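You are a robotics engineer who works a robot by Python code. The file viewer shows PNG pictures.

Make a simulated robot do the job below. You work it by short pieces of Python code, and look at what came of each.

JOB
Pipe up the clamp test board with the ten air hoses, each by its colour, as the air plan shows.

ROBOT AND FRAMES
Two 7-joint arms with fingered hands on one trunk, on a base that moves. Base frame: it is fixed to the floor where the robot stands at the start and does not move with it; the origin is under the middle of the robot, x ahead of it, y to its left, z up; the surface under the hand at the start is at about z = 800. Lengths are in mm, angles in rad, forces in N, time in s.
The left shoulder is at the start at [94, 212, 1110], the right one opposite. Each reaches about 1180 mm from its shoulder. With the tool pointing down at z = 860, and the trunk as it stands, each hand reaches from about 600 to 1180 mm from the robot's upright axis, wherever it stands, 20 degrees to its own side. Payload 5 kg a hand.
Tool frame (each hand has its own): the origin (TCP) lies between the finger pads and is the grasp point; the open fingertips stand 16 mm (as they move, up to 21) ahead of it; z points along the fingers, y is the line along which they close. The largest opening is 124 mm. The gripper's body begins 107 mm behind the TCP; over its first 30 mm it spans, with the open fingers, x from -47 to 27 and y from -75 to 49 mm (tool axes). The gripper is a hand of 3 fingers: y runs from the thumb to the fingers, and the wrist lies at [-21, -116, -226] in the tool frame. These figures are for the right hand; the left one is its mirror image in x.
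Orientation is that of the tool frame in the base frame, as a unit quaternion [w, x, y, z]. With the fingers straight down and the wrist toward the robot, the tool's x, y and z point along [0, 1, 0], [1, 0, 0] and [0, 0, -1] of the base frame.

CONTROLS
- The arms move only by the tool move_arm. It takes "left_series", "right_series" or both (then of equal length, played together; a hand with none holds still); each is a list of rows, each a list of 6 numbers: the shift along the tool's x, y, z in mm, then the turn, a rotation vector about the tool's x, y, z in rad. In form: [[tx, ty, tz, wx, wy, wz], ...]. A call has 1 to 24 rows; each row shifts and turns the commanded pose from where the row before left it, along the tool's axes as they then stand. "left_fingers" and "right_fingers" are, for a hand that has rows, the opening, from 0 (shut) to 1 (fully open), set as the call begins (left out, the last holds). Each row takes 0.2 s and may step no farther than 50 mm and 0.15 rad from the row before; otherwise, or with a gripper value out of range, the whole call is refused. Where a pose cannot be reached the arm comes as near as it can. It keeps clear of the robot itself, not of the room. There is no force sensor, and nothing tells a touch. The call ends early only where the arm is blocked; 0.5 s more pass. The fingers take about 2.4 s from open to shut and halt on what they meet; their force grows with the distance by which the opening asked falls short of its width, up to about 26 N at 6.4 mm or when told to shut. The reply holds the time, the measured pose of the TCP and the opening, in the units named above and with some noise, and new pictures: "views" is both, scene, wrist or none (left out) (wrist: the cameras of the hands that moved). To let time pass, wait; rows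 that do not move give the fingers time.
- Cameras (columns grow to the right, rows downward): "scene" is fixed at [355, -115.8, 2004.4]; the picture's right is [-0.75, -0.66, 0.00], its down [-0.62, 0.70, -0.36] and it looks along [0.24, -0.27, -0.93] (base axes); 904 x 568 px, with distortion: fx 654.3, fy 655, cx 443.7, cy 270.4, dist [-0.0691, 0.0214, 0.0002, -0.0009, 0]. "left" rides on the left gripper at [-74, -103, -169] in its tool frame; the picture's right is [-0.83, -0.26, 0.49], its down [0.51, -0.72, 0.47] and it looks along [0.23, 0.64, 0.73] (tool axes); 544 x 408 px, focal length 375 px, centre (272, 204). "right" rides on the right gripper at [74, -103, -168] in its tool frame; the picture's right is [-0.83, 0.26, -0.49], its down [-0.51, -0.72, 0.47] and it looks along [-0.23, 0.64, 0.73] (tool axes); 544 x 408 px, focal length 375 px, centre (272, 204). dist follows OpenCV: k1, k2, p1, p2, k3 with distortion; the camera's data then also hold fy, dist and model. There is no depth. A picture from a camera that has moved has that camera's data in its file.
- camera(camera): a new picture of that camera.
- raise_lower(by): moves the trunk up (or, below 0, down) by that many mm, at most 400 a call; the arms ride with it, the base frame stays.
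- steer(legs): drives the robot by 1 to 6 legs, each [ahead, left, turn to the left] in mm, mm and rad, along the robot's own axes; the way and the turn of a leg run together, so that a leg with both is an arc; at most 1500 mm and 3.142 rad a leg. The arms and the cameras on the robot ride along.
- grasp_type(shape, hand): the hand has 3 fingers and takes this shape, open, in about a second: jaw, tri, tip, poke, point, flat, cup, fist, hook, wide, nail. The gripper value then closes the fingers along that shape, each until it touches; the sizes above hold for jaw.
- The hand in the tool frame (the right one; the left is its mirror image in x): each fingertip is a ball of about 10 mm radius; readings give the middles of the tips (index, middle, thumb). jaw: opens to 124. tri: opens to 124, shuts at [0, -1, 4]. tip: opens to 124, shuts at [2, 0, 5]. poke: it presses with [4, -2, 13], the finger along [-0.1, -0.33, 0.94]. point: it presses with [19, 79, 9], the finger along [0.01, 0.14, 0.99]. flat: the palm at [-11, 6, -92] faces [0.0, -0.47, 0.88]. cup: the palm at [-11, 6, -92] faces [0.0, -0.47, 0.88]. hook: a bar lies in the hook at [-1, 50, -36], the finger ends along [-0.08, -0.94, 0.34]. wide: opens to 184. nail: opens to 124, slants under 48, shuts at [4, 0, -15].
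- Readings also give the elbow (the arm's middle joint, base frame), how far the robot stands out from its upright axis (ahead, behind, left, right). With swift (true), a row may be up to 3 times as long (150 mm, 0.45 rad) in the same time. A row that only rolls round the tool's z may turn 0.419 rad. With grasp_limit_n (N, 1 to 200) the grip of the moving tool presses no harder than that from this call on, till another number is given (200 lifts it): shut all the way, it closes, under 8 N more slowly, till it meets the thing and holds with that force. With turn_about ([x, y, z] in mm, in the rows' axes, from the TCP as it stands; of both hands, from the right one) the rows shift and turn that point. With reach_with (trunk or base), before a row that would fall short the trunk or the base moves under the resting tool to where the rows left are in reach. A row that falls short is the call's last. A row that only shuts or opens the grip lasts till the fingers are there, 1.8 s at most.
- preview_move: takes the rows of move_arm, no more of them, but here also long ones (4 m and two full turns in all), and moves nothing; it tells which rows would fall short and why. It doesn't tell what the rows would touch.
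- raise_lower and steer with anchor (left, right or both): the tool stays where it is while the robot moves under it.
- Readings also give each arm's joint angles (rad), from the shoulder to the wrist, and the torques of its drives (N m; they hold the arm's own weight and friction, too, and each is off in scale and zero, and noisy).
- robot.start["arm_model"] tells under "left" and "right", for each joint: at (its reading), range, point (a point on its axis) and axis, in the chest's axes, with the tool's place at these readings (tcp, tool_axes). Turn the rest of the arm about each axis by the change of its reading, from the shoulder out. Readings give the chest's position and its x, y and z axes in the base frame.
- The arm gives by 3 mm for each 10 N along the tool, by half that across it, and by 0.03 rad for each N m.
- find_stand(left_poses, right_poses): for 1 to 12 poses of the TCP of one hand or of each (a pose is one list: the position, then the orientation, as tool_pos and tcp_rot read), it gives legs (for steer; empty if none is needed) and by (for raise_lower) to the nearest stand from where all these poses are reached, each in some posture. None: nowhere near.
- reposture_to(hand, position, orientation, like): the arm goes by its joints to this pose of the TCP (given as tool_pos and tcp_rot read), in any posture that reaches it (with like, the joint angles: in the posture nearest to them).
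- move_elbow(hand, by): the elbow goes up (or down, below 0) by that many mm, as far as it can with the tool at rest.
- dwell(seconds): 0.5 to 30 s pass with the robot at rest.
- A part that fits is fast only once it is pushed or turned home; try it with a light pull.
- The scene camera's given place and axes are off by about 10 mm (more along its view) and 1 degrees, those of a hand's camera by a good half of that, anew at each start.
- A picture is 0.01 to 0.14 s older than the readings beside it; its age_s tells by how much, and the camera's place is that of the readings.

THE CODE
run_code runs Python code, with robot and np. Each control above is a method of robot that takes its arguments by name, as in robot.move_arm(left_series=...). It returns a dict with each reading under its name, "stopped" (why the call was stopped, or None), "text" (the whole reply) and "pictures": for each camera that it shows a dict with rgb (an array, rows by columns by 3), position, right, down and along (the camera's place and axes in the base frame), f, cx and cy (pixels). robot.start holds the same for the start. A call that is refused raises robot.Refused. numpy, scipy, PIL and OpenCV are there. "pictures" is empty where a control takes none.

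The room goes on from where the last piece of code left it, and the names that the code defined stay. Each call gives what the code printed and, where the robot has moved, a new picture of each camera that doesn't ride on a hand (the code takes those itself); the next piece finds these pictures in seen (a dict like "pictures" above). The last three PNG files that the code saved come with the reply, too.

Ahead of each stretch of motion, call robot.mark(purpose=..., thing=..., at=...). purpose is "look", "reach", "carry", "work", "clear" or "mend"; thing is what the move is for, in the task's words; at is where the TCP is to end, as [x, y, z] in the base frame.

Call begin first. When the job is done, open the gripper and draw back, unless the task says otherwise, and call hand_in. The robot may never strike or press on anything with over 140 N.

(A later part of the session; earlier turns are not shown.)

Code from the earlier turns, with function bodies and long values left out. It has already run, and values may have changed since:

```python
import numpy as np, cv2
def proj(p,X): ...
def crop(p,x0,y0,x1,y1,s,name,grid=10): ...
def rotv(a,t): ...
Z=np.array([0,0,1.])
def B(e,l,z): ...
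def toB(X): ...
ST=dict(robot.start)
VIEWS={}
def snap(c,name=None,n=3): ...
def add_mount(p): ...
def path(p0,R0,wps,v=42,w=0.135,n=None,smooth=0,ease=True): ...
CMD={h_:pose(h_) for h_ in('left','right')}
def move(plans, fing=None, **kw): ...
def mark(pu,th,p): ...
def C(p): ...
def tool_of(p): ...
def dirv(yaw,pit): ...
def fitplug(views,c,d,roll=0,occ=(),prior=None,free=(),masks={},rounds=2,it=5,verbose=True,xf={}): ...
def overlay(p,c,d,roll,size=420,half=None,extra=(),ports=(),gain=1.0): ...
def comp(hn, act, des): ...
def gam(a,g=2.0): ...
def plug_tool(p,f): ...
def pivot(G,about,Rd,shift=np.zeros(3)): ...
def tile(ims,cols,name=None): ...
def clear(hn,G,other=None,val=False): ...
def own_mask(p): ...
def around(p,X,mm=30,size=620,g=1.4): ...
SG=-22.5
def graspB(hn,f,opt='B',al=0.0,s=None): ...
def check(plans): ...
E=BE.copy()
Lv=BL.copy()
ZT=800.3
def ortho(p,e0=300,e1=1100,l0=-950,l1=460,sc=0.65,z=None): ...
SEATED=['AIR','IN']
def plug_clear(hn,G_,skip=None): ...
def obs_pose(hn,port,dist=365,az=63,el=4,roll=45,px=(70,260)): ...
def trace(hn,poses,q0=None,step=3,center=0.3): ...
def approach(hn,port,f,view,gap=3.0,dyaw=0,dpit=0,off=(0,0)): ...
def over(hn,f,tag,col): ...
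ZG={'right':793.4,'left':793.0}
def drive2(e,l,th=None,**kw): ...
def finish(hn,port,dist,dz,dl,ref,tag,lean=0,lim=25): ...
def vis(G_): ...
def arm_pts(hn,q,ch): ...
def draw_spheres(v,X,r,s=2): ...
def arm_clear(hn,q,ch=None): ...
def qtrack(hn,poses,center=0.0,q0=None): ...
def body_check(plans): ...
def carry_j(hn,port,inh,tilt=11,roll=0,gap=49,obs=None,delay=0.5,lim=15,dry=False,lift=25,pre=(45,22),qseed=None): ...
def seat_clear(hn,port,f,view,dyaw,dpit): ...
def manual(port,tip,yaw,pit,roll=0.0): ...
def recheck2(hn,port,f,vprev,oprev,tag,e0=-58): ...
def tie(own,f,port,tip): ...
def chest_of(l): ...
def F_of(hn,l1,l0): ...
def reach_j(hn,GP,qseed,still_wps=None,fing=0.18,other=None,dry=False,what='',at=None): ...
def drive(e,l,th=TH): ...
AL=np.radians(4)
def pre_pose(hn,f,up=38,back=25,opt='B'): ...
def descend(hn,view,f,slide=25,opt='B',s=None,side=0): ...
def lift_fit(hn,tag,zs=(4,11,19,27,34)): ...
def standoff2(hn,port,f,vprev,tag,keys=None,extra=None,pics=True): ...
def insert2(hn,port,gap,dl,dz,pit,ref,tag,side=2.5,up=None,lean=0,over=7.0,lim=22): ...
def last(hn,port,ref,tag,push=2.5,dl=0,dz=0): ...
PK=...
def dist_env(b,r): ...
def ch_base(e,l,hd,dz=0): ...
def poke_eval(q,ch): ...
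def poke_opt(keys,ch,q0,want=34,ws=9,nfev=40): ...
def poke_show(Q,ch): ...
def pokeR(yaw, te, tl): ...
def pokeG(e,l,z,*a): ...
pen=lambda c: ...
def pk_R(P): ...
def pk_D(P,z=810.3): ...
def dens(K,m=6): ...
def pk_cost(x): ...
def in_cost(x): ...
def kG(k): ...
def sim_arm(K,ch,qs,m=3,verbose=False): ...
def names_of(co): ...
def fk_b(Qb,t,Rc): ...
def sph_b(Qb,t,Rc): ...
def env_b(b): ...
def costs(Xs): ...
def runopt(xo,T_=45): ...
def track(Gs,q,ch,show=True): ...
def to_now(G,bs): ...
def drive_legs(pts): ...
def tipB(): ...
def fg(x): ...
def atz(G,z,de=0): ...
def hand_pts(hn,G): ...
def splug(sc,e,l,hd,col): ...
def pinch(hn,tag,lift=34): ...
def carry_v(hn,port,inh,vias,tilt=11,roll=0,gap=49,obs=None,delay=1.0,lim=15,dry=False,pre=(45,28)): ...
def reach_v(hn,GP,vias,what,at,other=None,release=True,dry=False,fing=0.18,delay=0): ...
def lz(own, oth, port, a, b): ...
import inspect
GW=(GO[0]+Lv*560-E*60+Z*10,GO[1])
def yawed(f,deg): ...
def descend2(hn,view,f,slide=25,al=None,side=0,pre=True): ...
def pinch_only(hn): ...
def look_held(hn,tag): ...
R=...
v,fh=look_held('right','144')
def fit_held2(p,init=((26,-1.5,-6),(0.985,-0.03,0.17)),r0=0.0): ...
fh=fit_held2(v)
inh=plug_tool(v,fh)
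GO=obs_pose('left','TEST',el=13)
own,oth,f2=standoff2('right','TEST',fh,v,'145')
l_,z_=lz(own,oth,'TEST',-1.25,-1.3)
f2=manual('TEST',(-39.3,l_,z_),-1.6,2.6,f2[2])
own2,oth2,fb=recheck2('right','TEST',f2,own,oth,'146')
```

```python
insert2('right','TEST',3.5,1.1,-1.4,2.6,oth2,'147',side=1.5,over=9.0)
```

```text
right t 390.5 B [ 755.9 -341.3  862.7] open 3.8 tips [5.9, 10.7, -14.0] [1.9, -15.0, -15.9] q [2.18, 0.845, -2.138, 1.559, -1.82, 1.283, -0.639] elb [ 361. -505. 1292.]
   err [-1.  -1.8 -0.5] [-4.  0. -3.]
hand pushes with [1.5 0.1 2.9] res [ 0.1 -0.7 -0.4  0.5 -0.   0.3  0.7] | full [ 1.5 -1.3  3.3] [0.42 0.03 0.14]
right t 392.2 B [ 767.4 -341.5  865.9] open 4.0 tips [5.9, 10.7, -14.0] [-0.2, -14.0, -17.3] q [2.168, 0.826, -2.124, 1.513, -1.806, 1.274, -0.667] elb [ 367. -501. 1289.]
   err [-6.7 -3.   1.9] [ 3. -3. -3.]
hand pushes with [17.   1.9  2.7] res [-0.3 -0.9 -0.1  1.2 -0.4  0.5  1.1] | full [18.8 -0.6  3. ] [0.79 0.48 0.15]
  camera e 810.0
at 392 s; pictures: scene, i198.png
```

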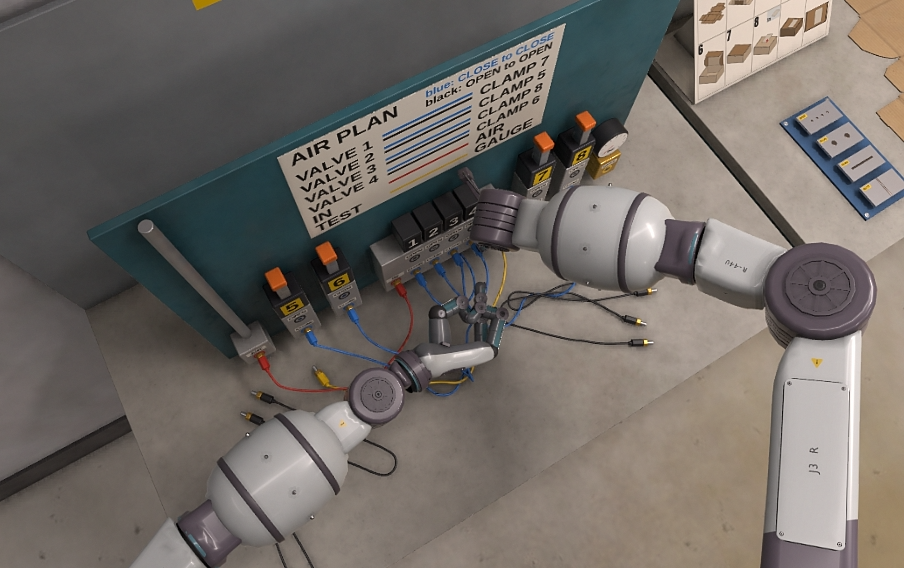

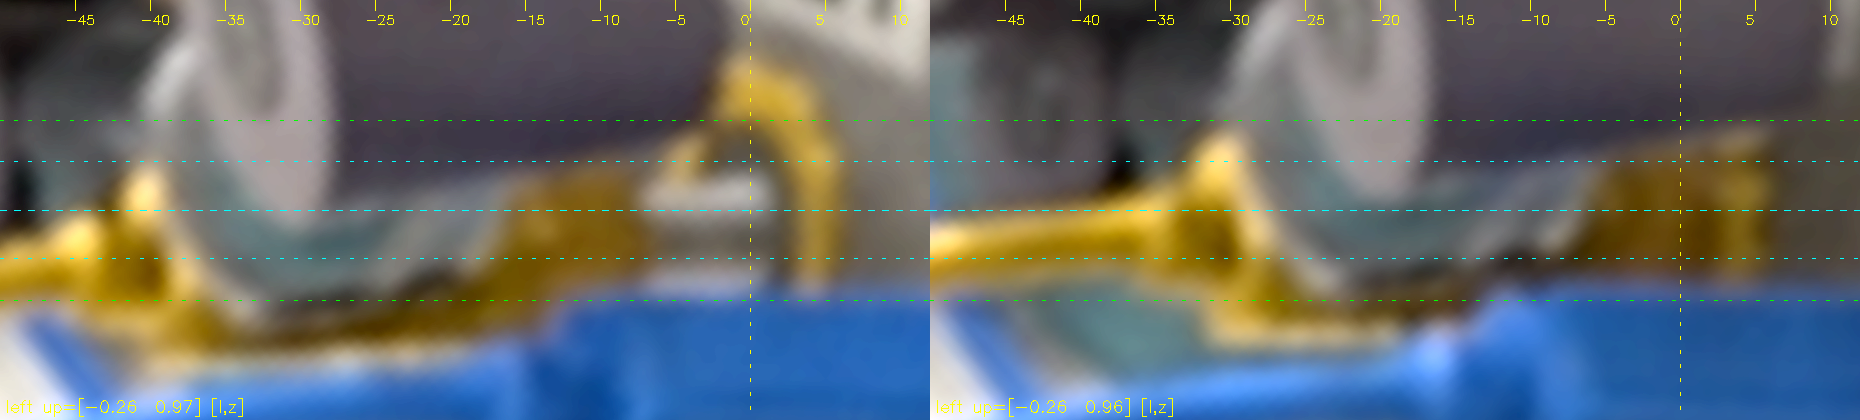

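```python
last('right','TEST',oth2,'148',push=0)
sc=snap('scene','S148',n=5)
tile([gam(ortho(sc,480,860,-360,260,sc=2.4),1.2)],1)
```

```text
right t 393.2 B [ 764.8 -340.8  865.8] open 4.2 tips [5.9, 10.7, -14.0] [2.8, -14.5, -16.4] q [2.171, 0.838, -2.122, 1.538, -1.819, 1.276, -0.656] elb [ 364. -508. 1290.]
   err [ 2.3 -2.3  1.8] [ 5. -7.  0.]
hand pushes with [-7.9  1.7  1.2] res [-0.2 -0.2  0.2  0.4 -0.3  0.1  0.1] | full [-7.2  1.   1.3] [0.22 0.18 0.01]
at 393 s; pictures: scene, i199.png, i200.png
```

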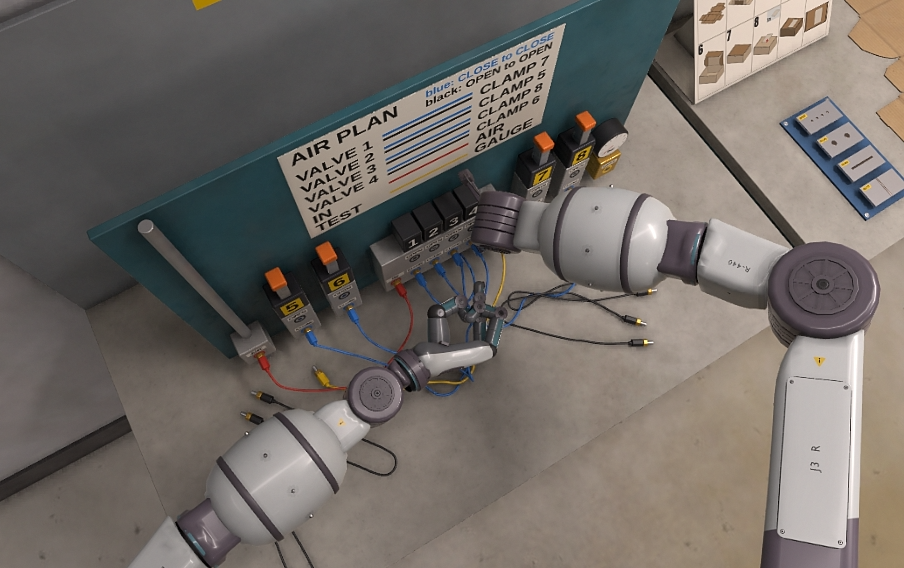

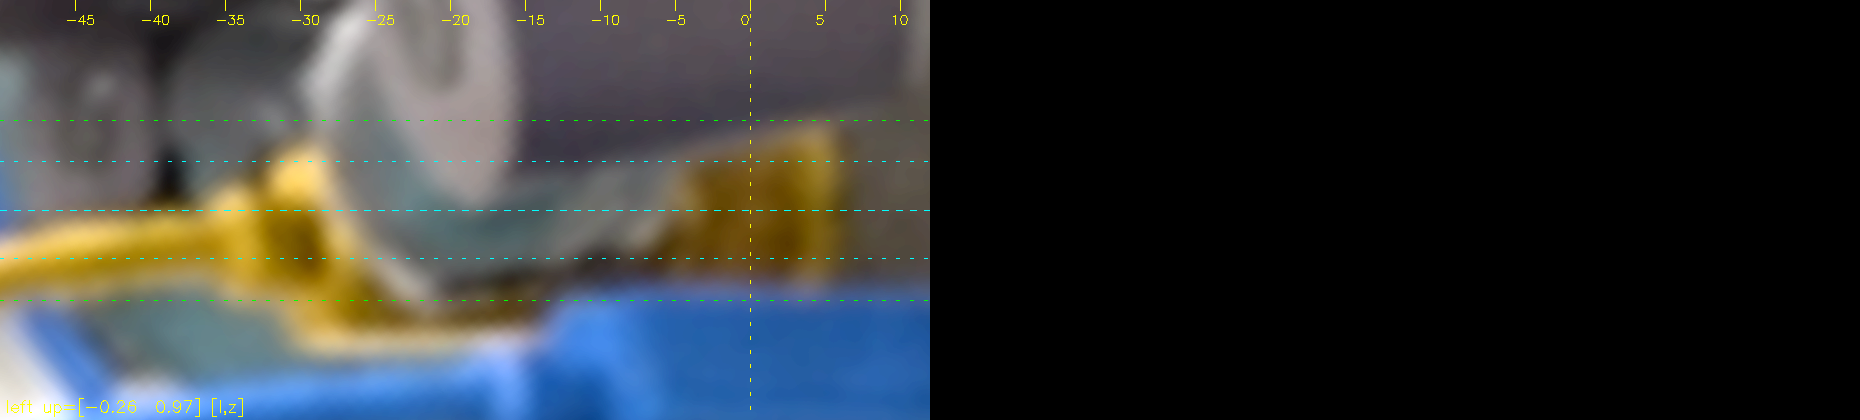

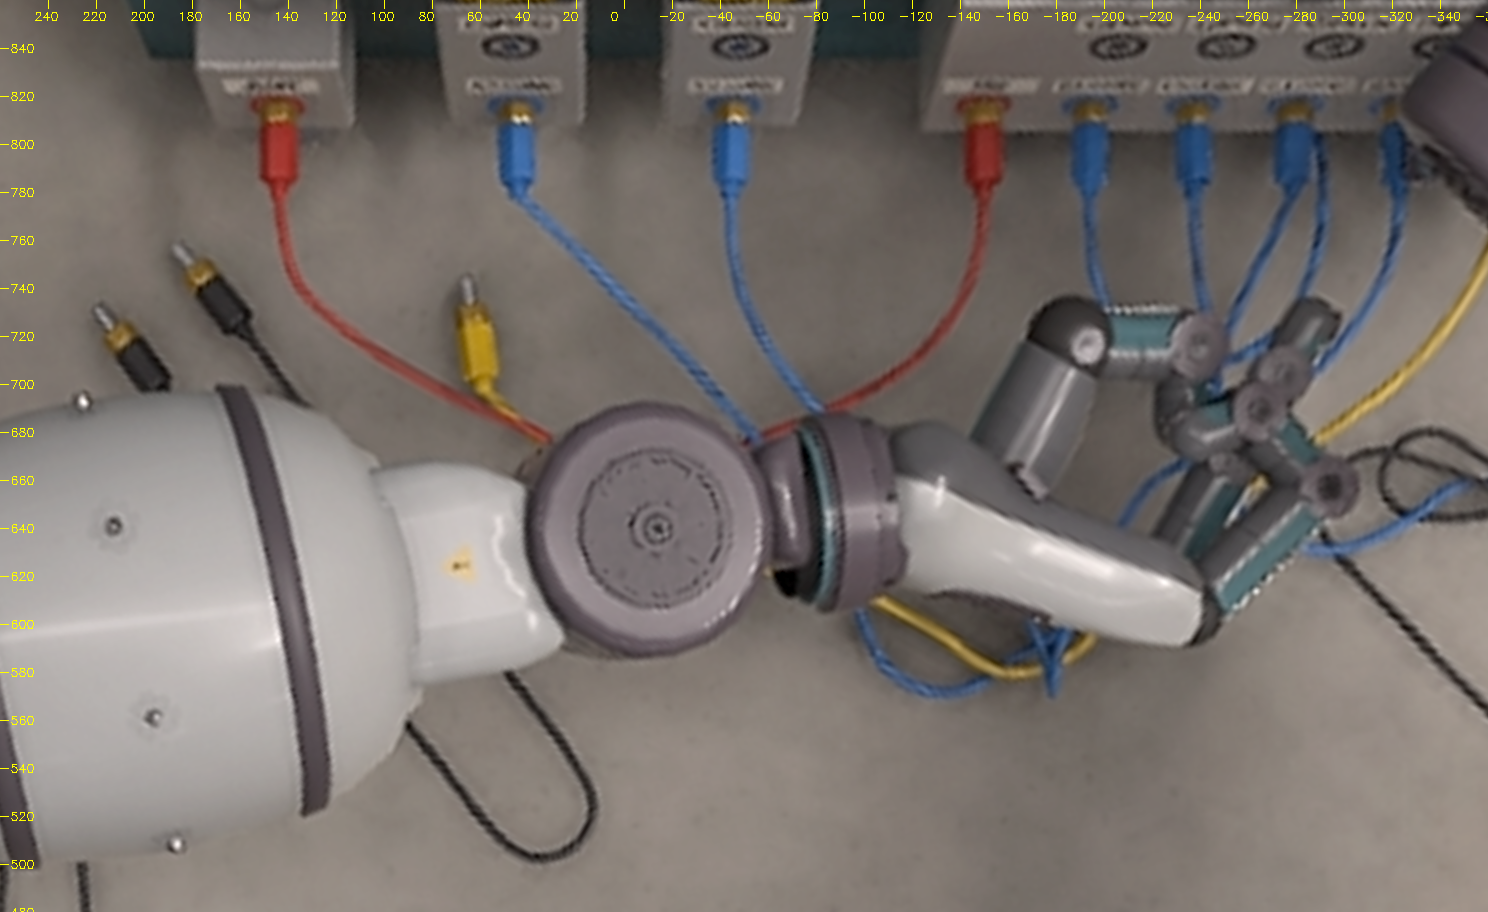

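```python
SEATED.append('TEST')
fy=splug(sc,733,64,7,'yellow')
GP=pre_pose('right',fy,up=48,back=46)
Gg=graspB('right',fy,'B',al=AL);print(clear('right',Gg),plug_clear('right',Gg),plug_clear('right',GP))
ok=reach_v('right',GP,[(675,-250,950,0.25),(645,-40,935,0.8)],'yellow hose plug',Gg[0],other=GW,dry=True)
if ok:
    reach_v('right',GP,[(675,-250,950,0.25),(645,-40,935,0.8)],'yellow hose plug',Gg[0],other=GW)
    v,fa=over('right',fy,'149','yellow')
```

```text
fit c [730.3  63.9 806.4] yaw/pitch/roll [10.8 -0.  -0.1]  sd [0.3 0.3 0.1 0.8 0.3 2.5] rms 1.07
board 46.2(#19,box4) table -2(#10) (np.float64(31.4), '5C', 4) (np.float64(76.4), '6C', 2)
right: n 18 board 6@0 table 46@17 | left: n 15 board 114@0 table 141@0 | hands 74@0 | every row is in reach
right arm: board 59@1 table 207 | left arm: board 153@0 table 187 | arms apart 67@0
   0 [ 2.17  0.83 -2.12  1.54 -1.82  1.28 -0.65] err 0.0 mg 0.44 elb [ 365. -504. 1288.] wr [ 708. -289. 1107.]
   17 [ 2.1   0.16 -2.09  1.6  -1.76  1.65 -0.28] err 0.0 mg 0.35 elb [ 498. -218. 1278.] wr [ 602.  157. 1064.]
right: n 18 board 6@0 table 46@17 | left: n 15 board 114@0 table 141@0 | hands 74@0 | every row is in reach
right arm: board 59@1 table 207 | left arm: board 153@0 table 187 | arms apart 67@0
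   0 [ 2.17  0.83 -2.12  1.54 -1.82  1.28 -0.65] err 0.0 mg 0.44 elb [ 365. -504. 1288.] wr [ 708. -289. 1107.]
   17 [ 2.1   0.16 -2.09  1.6  -1.76  1.65 -0.28] err 0.0 mg 0.35 elb [ 498. -218. 1278.] wr [ 602.  157. 1064.]
right t 397.1 B [657.8  48.3 841.1] open 22.6 tips [5.6, 20.9, -14.1] [2.1, -22.8, -15.7] q [2.105, 0.166, -2.094, 1.604, -1.763, 1.656, -0.278] elb [ 493. -220. 1282.]
   err [-2.5 -1.7  0.1] [-1. -1. -2.]
left t 397.1 B [ 603.7  325.4 1012.9] open 0.0 tips [-4.7, 1.5, 3.8] [-8.2, -3.9, -49.7] q [1.426, 1.386, -1.311, 1.838, -0.195, 0.934, -0.463] elb [ 127.  717. 1198.]
   err [-1.6 -2.6  2.5] [ 5. -4.  4.]
fit c [730.8  65.1 806.5] yaw/pitch/roll [10.8  0.  -5.4]  sd [0.1 0.1 0.2 0.4 0.5 1. ] rms 0.89
at 397 s; pictures: scene, i201.png
```

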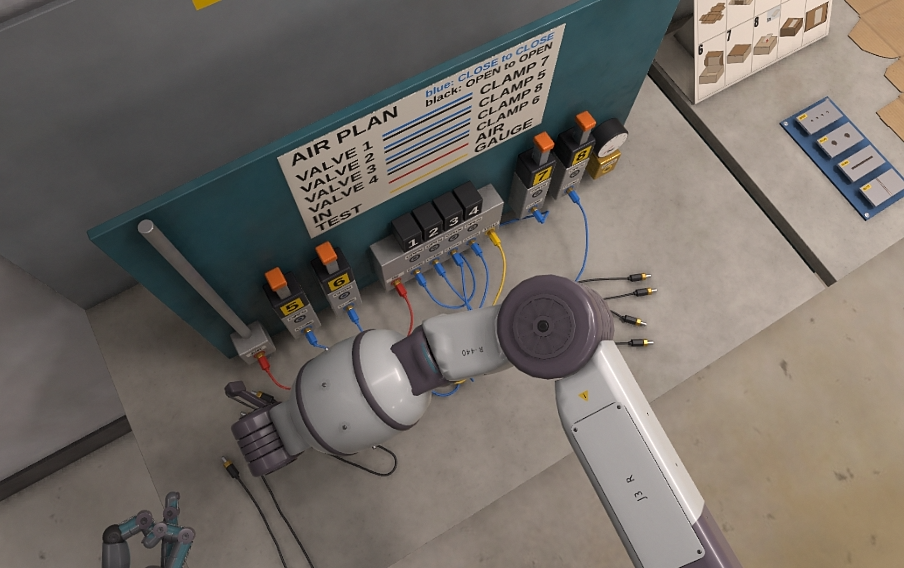

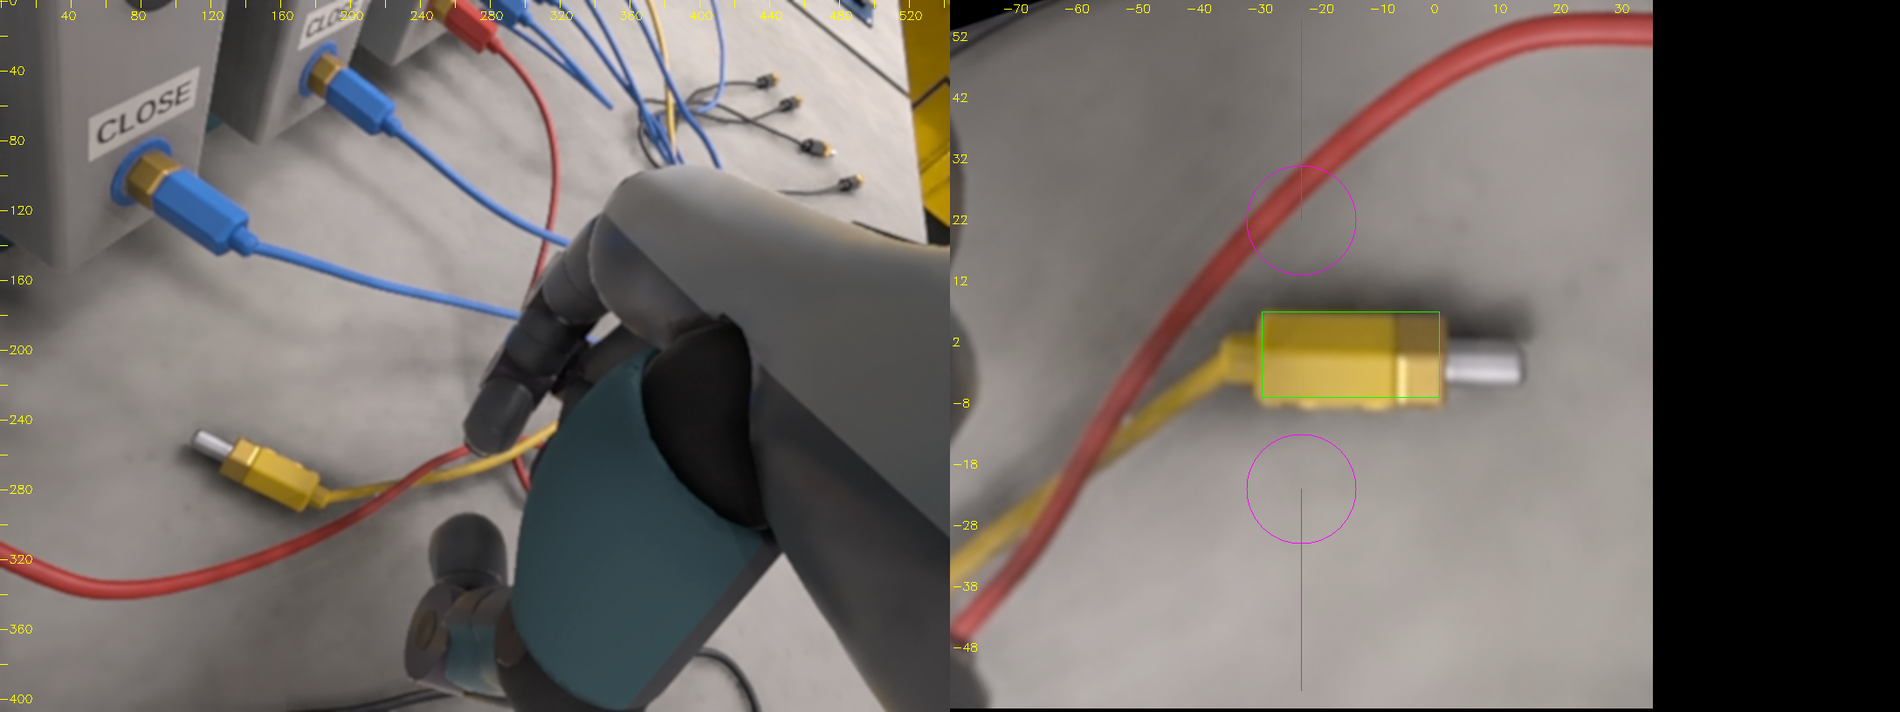

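```python
vl=snap('left','L149',n=5)
tile([gam(crop(vl,0,0,544,408,2,None,20),1.3),around(vl,B(680,30,820),mm=110,size=800)],2)
ims=[]
for p_ in (VIEWS['S135'],sc,v):
    p_=p_[0] if isinstance(p_,tuple) else p_
    ims.append(gam(ortho(p_,560,780,-80,160,sc=2.6,z=ZT+20),1.2))
tile(ims,3)
```

```text
at 397 s; pictures: i202.png, i203.png
```

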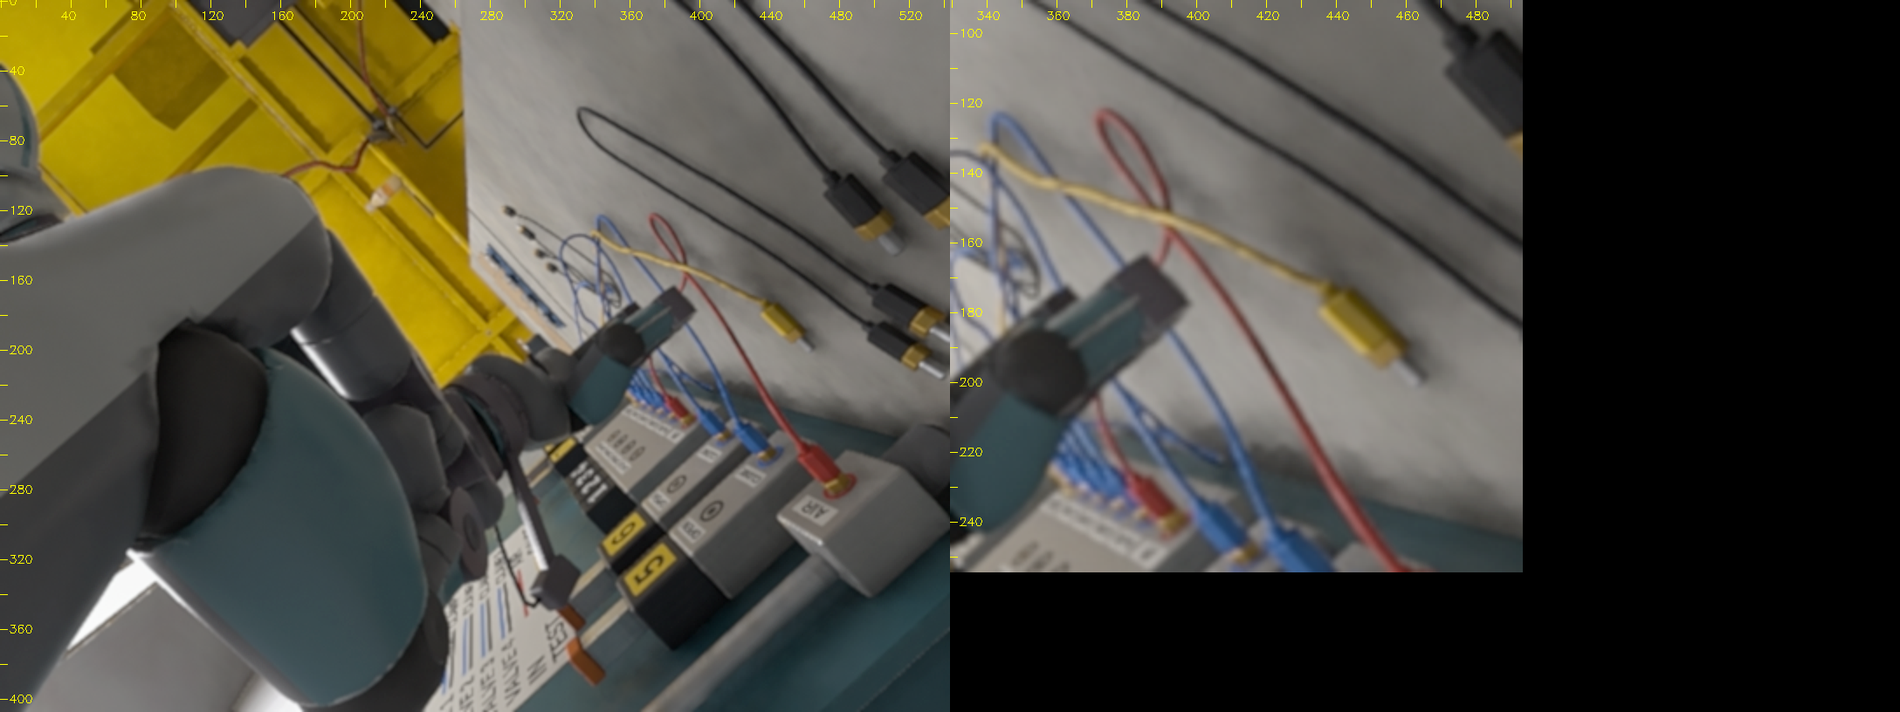

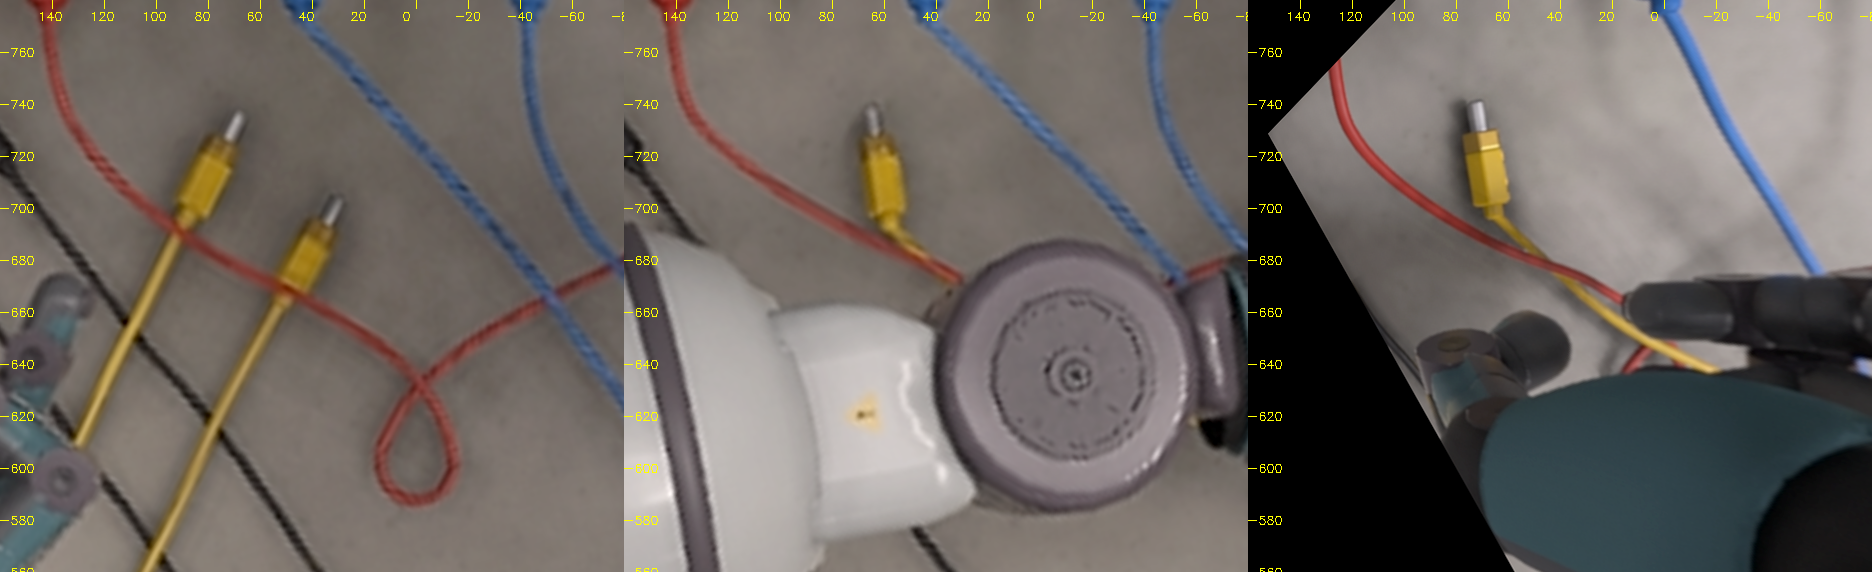

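```python
def hgt(pa,pts,z0,pb,poly):
    poly=np.array(poly,float);dense=np.vstack([a+(b-a)*np.linspace(0,1,30)[:,None] for a,b in zip(poly[:-1],poly[1:])]);o=C(pa)['position'];out=[]
    for e,l in pts:
        X0=B(e,l,z0);hs=np.arange(0,80,0.5);X=o+(X0-o)*((ZT+hs-o[2])/(X0[2]-o[2]))[:,None];u=proj(C(pb),X);d=np.linalg.norm(u[:,None]-dense[None],axis=2).min(1);i=d.argmin();out.append(toB(X[i]));print((e,l),toB(X[i]).round(0),'h',hs[i],'d',d[i].round(1))
    return np.array(out)
red_l=[(392,156),(398,163),(412,181),(425,201),(438,224),(450,243),(457,254)]
yel_l=[(340,133),(356,142),(372,147),(392,152),(410,160),(425,168),(436,174)]
Rr=hgt(sc,[(722,130),(703,100),(685,60),(672,30)],ZT+20,vl,red_l)
Rr2=hgt(v,[(715,113),(703,100),(683,60),(674,30),(665,16)],ZT+20,vl,red_l)
Yy=hgt(v,[(688,53),(668,30),(652,8),(638,-18)],ZT+20,vl,yel_l)
d_=fa[1];n_=np.cross(Z,d_)
for nm,A_ in(('red',Rr),('red2',Rr2),('yel',Yy)): print(nm,[(round((B(*x)-fa[0])@d_),round((B(*x)-fa[0])@n_),round(x[2]-ZT)) for x in A_])
```

```text
(722, 130) [709. 126. 864.] h 63.5 d 0.3
(703, 100) [695.  98. 851.] h 50.5 d 0.2
(685, 60) [681.  59. 836.] h 35.5 d 0.3
(672, 30) [671.  30. 826.] h 25.5 d 0.1
(715, 113) [712. 123. 863.] h 62.5 d 0.4
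(703, 100) [702. 111. 857.] h 56.5 d 0.1
(683, 60) [685.  70. 840.] h 39.5 d 0.2
(674, 30) [675.  34. 827.] h 27.0 d 0.1
(665, 16) [665.  16. 821.] h 20.5 d 0.2
(688, 53) [687.  46. 807.] h 6.5 d 0.2
(668, 30) [666.  22. 808.] h 7.5 d 0.3
(652, 8) [650.   0. 810.] h 9.5 d 0.2
(638, -18) [636. -25. 812.] h 12.0 d 0.1
red [(-10, 63, 64), (-30, 39, 50), (-50, 4, 36), (-66, -23, 26)]
red2 [(-8, 60, 62), (-20, 50, 56), (-45, 13, 40), (-61, -20, 27), (-74, -36, 20)]
yel [(-46, -11, 6), (-72, -30, 8), (-92, -49, 10), (-110, -71, 12)]
at 397 s; pictures: none, as the robot has not moved
```

```python
hn='right';G_=graspB(hn,fa,'B',al=AL);dz=G_[0][2]-graspB(hn,fa,'B')[0][2];g=comp(hn,tool_of(v),G_);g=(np.r_[g[0][:2],ZG[hn]+dz],g[1])
dh=dirv(np.arctan2(fa[1][1],fa[1][0]),0);nh=np.cross(Z,dh);piv=g[0]+g[1]@np.array([4,0,-15.])
def PS(s,y,h,yw): return pivot(g,piv,rotv(Z,np.radians(yw)),dh*(s-SG)+nh*y+Z*h)
rows=[PS(-68,5,47,-7),PS(-68,12,41,-15),PS(-67,16,30,-23),PS(-66,16,18,-27),PS(-63,15,10,-27),PS(-54,11,9,-21),PS(-43,6,9.5,-13),PS(-32,2,9.5,-6),PS(-24,0,8,0),PS(SG,0,3,0),g]
check({hn:rows});print([clear(hn,r_) for r_ in rows[3::3]])
move({hn:rows});print('down z',ST[hn+'_tool_pos'][2]-dz)
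v=snap(hn,'R150',n=5);add_mount(v)
fb3=fitplug([v],*fa,prior=lambda c,d,ro:[(c[2]-ZT-6.1)/0.2,d[2]/0.01],masks={hn:own_mask(v)},rounds=3);print(plug_tool(v,fb3))
tile([gam(crop(v,0,0,544,408,2,None,20),1.2),overlay(v,*fb3,size=760,half=45,gain=1.3)],2)
```

```text
right: n 11 board 30@4 table -2@10 | hands 76@3 | every row is in reach
['board 32.7(#19,box4) table 16(#10)', 'board 36.6(#19,box4) table 8(#10)', 'board 45.2(#19,box4) table 1(#10)']
right t 399.7 B [707.2  59.7 793.8] open 23.2 tips [5.5, 20.6, -16.0] [1.9, -22.2, -16.8] q [1.998, 0.115, -2.077, 1.398, -1.84, 1.627, -0.393] elb [ 500. -194. 1229.]
   err [-0.7 -1.3  0.6] [ 1. -0.  3.]
down z 794.0405378890817
fit c [727.2  66.  806.4] yaw/pitch/roll [ 17.6  -0.4 -30.5]  sd [0.2 0.3 0.2 0.8 0.5 3.7] rms 1.84
(array([ 21.51,  -1.97, -10.51]), array([ 0.99, -0.11,  0.08]))
at 400 s; pictures: scene, i204.png
```

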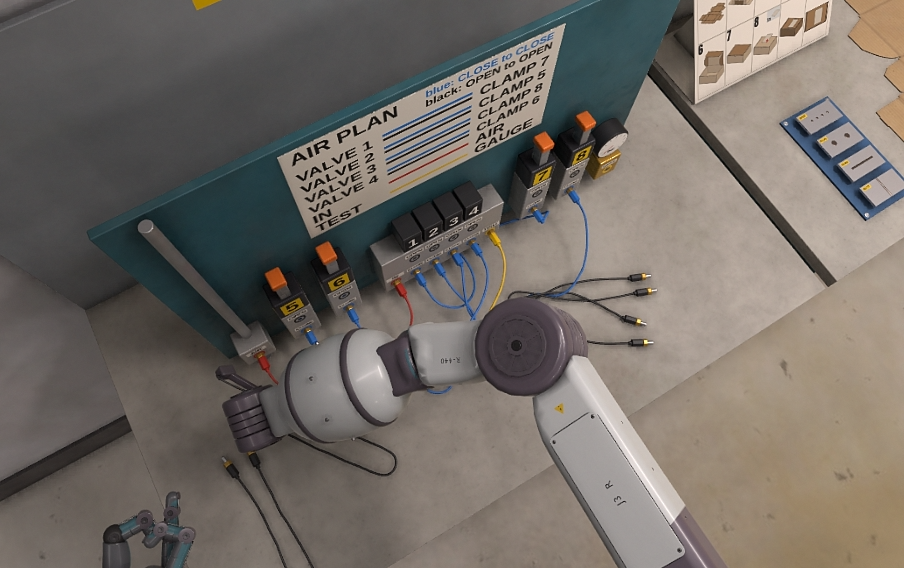

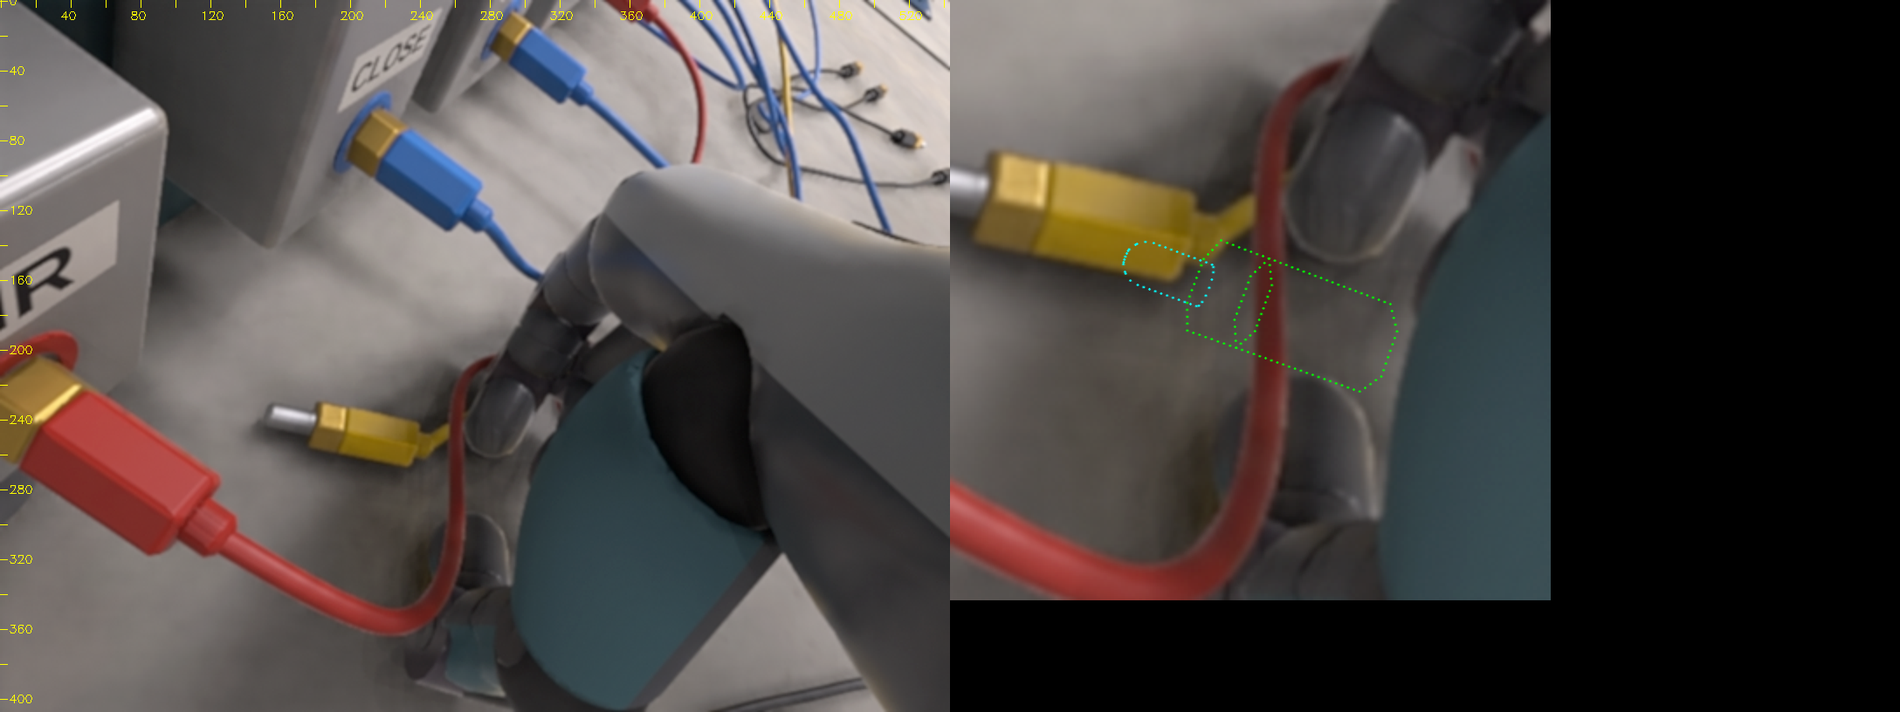

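```python
rows=[PS(-25,0,3,0),PS(-36,3,6,-5),PS(-52,9,10,-13),PS(-66,15,20,-18),PS(-74,16,42,-18)]
RW=(B(560,-390,960),rotv(Z,np.radians(5))@g[1])
keep=CMD['right'];CMD['right']=rows[-1]
pl=rows+path(*rows[-1],[(B(610,10,900),rows[-1][1]),(B(570,-150,955),g[1]),RW],v=45,w=0.14,smooth=1);CMD['right']=keep
ok=check({'right':pl});body_check({'right':pl})
if ok:
    mark('mend','yellow hose',RW[0]);move({'right':pl})
    sc=snap('scene','S151',n=5);tile([gam(ortho(sc,400,860,-400,260,sc=2.4),1.2)],1)
```

```text
right: n 18 board 46@2 table 1@0 | hands 75@3 | every row is in reach
right arm: board 91@0 table 161 | arms apart 73@3
right t 403.8 B [ 559.4 -392.5  961.1] open 23.6 tips [4.8, 21.8, -14.7] [2.0, -22.6, -15.7] q [2.416, 1.216, -2.19, 2.175, -2.138, 1.651, -0.843] elb [ 207. -605. 1308.]
   err [-0.6 -2.5  1.1] [ 7. -1. -4.]
at 404 s; pictures: scene, i205.png
```

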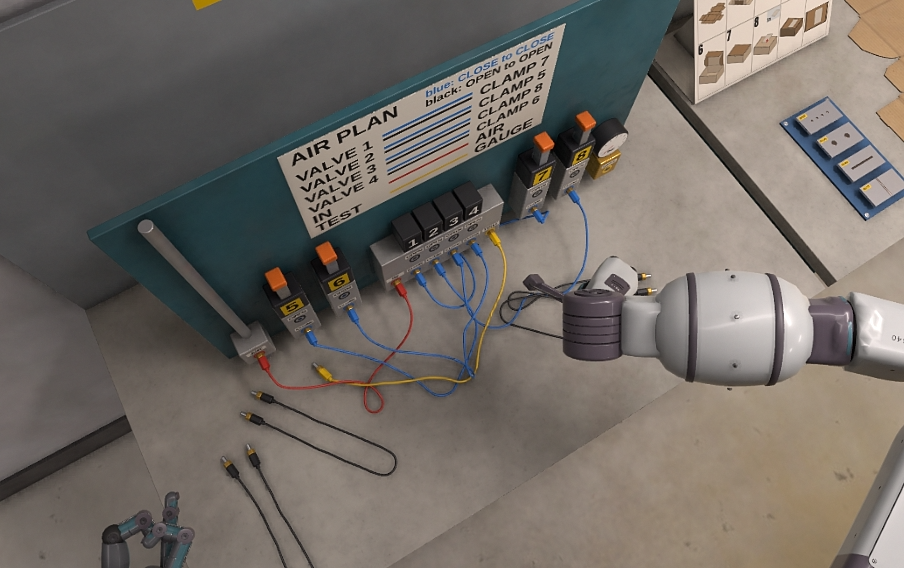

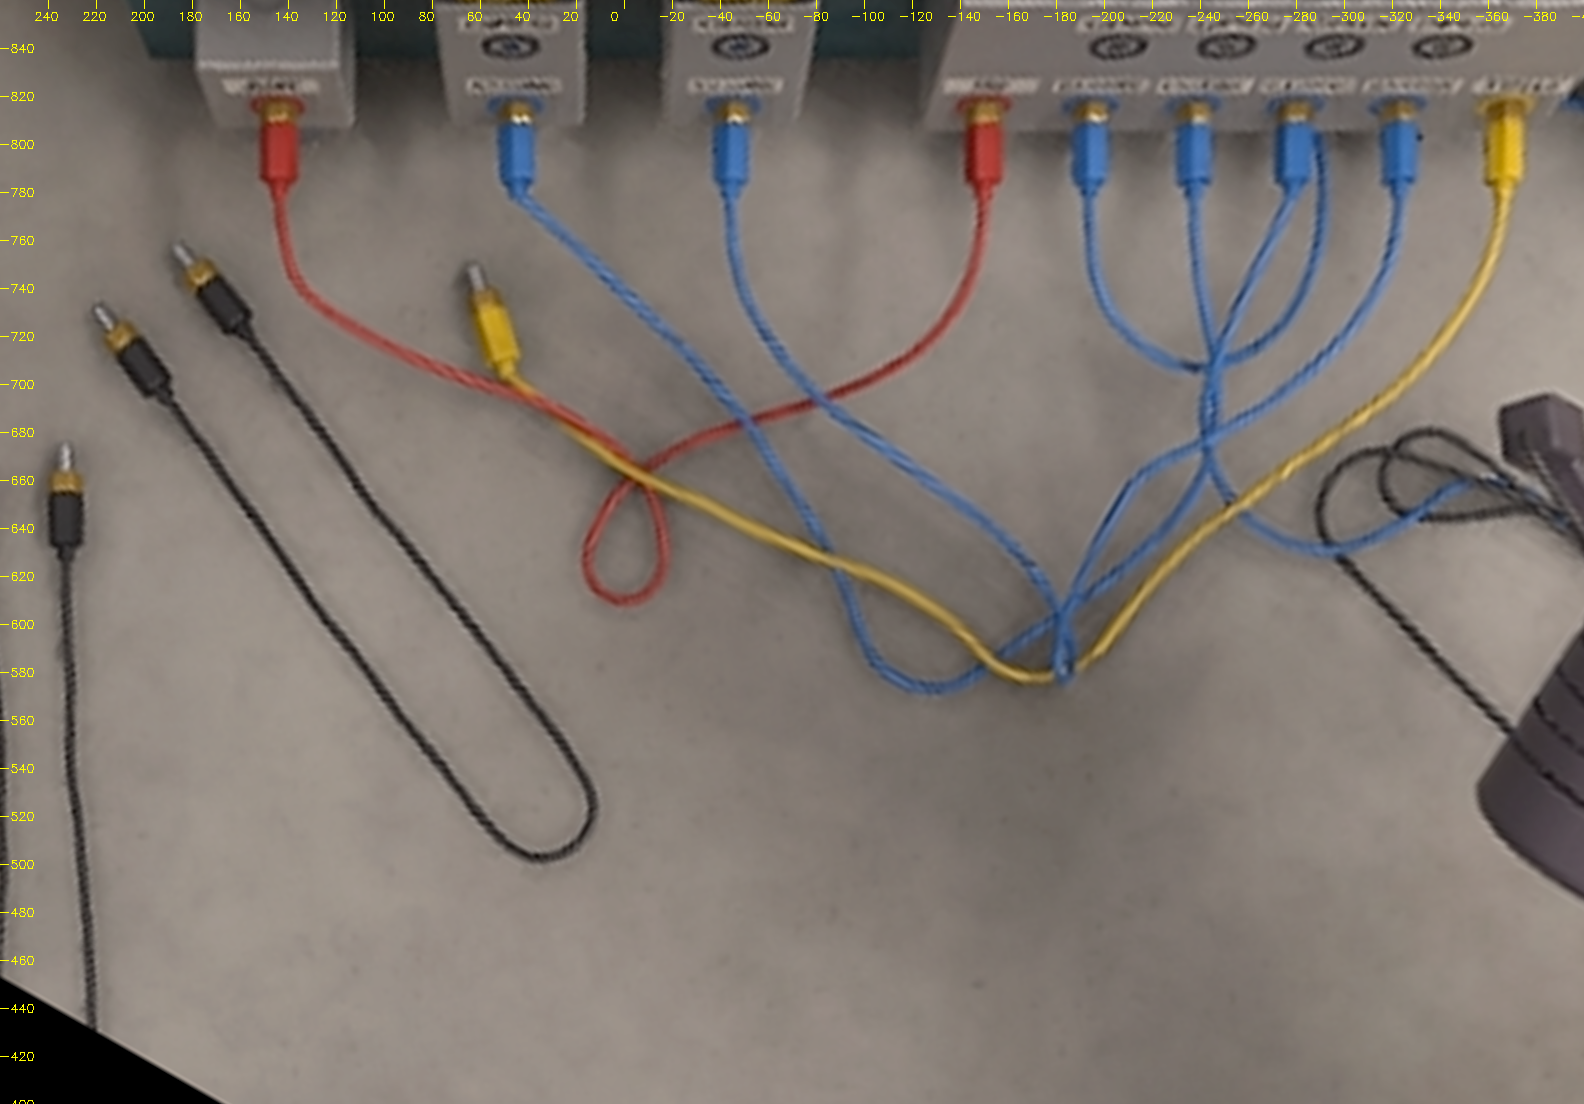

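```python
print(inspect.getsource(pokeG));print(PK.round(0))
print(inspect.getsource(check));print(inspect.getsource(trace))
p,R=CMD['left'];print(np.round([toB(R[:,i])-toB(np.zeros(3)) for i in range(3)],2))
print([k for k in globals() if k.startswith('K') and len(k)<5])
```

```text
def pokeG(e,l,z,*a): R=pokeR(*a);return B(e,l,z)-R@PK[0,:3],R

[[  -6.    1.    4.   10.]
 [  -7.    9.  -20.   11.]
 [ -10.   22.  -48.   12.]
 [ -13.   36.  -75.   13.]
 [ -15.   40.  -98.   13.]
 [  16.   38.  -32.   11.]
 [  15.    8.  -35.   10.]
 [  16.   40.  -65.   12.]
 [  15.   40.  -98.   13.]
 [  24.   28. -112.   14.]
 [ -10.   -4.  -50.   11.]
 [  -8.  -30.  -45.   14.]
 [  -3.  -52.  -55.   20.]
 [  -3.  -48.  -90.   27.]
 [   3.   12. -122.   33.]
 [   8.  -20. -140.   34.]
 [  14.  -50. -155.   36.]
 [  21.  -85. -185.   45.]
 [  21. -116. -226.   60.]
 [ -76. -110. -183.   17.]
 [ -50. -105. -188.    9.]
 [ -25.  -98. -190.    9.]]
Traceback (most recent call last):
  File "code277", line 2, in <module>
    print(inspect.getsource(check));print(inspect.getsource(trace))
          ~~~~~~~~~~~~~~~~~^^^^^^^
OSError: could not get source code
at 404 s; pictures: none, as the robot has not moved
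```

```python
p,R=CMD['left'];RB=lambda R:np.round([[R[:,i]@E,R[:,i]@Lv,R[2,i]] for i in range(3)],2)
print(RB(R))
from scipy.spatial.transform import Rotation as Ro
for a in [(0,0,0),(-60,0,0),(-90,0,0),(-60,10,0),(-60,0,10)]:
    print(a,RB(pokeR(*a)).tolist(),np.degrees(Ro.from_matrix(R.T@pokeR(*a)).magnitude()).round())
```

```text
[[-0.2  -0.19  0.96]
 [-0.69 -0.67 -0.28]
 [ 0.7  -0.72  0.  ]]
(0, 0, 0) [[1.0, -0.0, 0.0], [-0.0, -1.0, 0.0], [0.0, 0.0, -1.0]] 106.0
(-60, 0, 0) [[0.5, 0.87, 0.0], [0.87, -0.5, 0.0], [0.0, 0.0, -1.0]] 140.0
(-90, 0, 0) [[0.0, 1.0, 0.0], [1.0, -0.0, 0.0], [0.0, 0.0, -1.0]] 160.0
(-60, 10, 0) [[0.49, 0.87, -0.09], [0.85, -0.5, -0.15], [-0.17, 0.0, -0.98]] 147.0
(-60, 0, 10) [[0.5, 0.85, -0.15], [0.87, -0.49, 0.09], [-0.0, -0.17, -0.98]] 142.0
(p0, R0, wps, v=42, w=0.135, n=None, smooth=0, ease=True)
at 404 s; pictures: none, as the robot has not moved
```

```python
k0=[645,-20,-5,-8,18,895];k1=[658,-43,-5,-8,12,835];k2=[658,-43,-5,-8,12,808.8]
drag=[[610,-49,-5,-8,12,808.8],[545,-58,-5,-8,12,808.8],[440,-84,-5,-8,12,808.8]]
A=path(*CMD['left'],[kG(k0),kG(k1)],v=45,w=0.148,smooth=1)+[kG([658,-43,-5,-8,12,817]),kG(k2)]
D=path(*kG(k2),[kG(k) for k in drag],v=24,w=0.1,smooth=1)
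ok=check({'left':A+D});body_check({'left':A+D});trace('left',A+D,step=4,center=0.0)
print([plug_clear('left',g_)[0] for g_ in A[-6:]])
```

```text
left: n 28 board 94@14 table -2@16 | hands 242@25 | every row is in reach
left arm: board 101@14 table 140 | arms apart 237@27
   0 [ 1.44  1.37 -1.32  1.86 -0.21  0.88 -0.36] err 0.0 mg 0.65 elb [ 135.  715. 1190.] wr [ 522.  541. 1063.]
   4 [ 1.64  1.22 -1.51  1.99 -0.48  0.51  0.45] err 0.0 mg 0.53 elb [ 204.  691. 1184.] wr [ 532.  412. 1078.]
   8 [ 2.02  0.94 -1.94  1.95 -0.65  0.27  1.29] err 0.0 mg 0.56 elb [ 330.  620. 1241.] wr [ 571.  282. 1087.]
   12 [ 2.15  0.59 -2.15  1.75 -0.43  0.22  1.75] err 0.0 mg 0.41 elb [ 435.  493. 1286.] wr [ 632.  162. 1067.]
   16 [ 2.1   0.45 -2.23  1.64 -0.44  0.17  1.77] err 0.0 mg 0.34 elb [ 465.  434. 1267.] wr [ 643.  121. 1009.]
   20 [ 2.17  0.44 -2.33  1.85 -0.44 -0.02  1.81] err 0.0 mg 0.24 elb [ 464.  433. 1296.] wr [ 564.  110. 1009.]
   24 [ 2.23  0.38 -2.42  2.04 -0.4  -0.24  1.82] err 0.0 mg 0.15 elb [ 471.  407. 1321.] wr [ 477.   92. 1009.]
   27 [ 2.24  0.32 -2.45  2.14 -0.36 -0.37  1.81] err 0.0 mg 0.12 elb [ 477.  382. 1329.] wr [ 425.   80. 1009.]
[np.float64(114.1), np.float64(94.1), np.float64(79.7), np.float64(73.9), np.float64(74.5), np.float64(75.7)]
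at 404 s; pictures: scene
```

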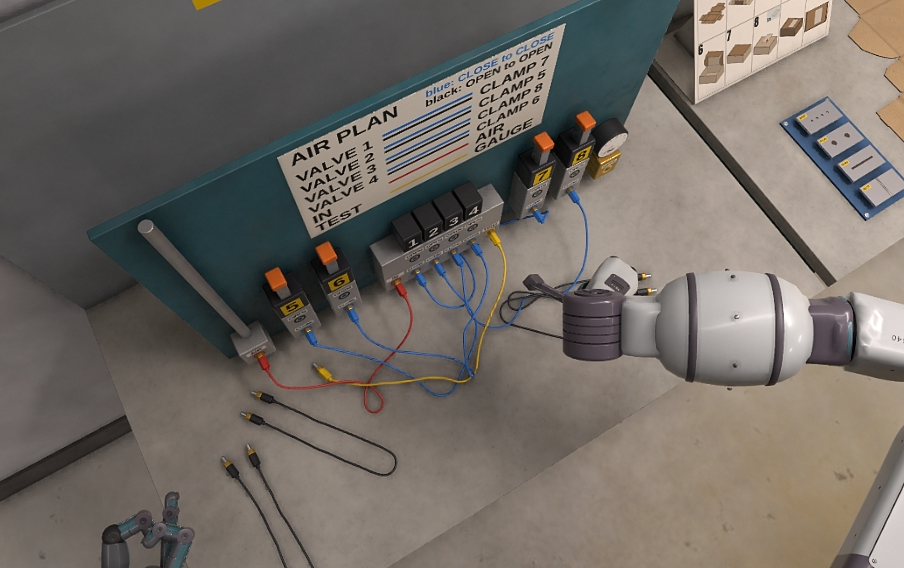

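```python
mark('mend','yellow hose',kG(drag[-1])[0])
move({'left':A});print(tipB().round(1))
D1=path(*kG(k2),[kG(k) for k in drag[:2]],v=24,w=0.1,smooth=1)
move({'left':D1});print(tipB().round(1))
vl=snap('left','L152',n=3);sc=snap('scene','S152',n=3)
tile([gam(crop(vl,0,0,544,408,2,None,20),1.3),gam(ortho(sc,400,800,-260,140,sc=2.0),1.2)],2)
```

```text
left t 407.7 B [663.2 -47.3 814.3] open 0.0 tips [-4.7, 1.5, 3.8] [-8.2, -3.9, -49.7] q [2.105, 0.433, -2.241, 1.635, -0.354, 0.164, 1.693] elb [ 466.  429. 1270.]
   err [-0.  -6.6  0.7] [-5. -3. -3.]
[659.3 -50.1 810.4]
left t 409.4 B [549.6 -59.1 816.4] open 0.0 tips [-4.7, 1.5, 3.8] [-8.2, -3.9, -49.7] q [2.187, 0.426, -2.354, 1.929, -0.307, -0.099, 1.693] elb [ 464.  427. 1305.]
   err [-0.7 -3.3  2.8] [ 2.  1. -0.]
[545.6 -61.8 812.5]
at 410 s; pictures: scene, i206.png
```

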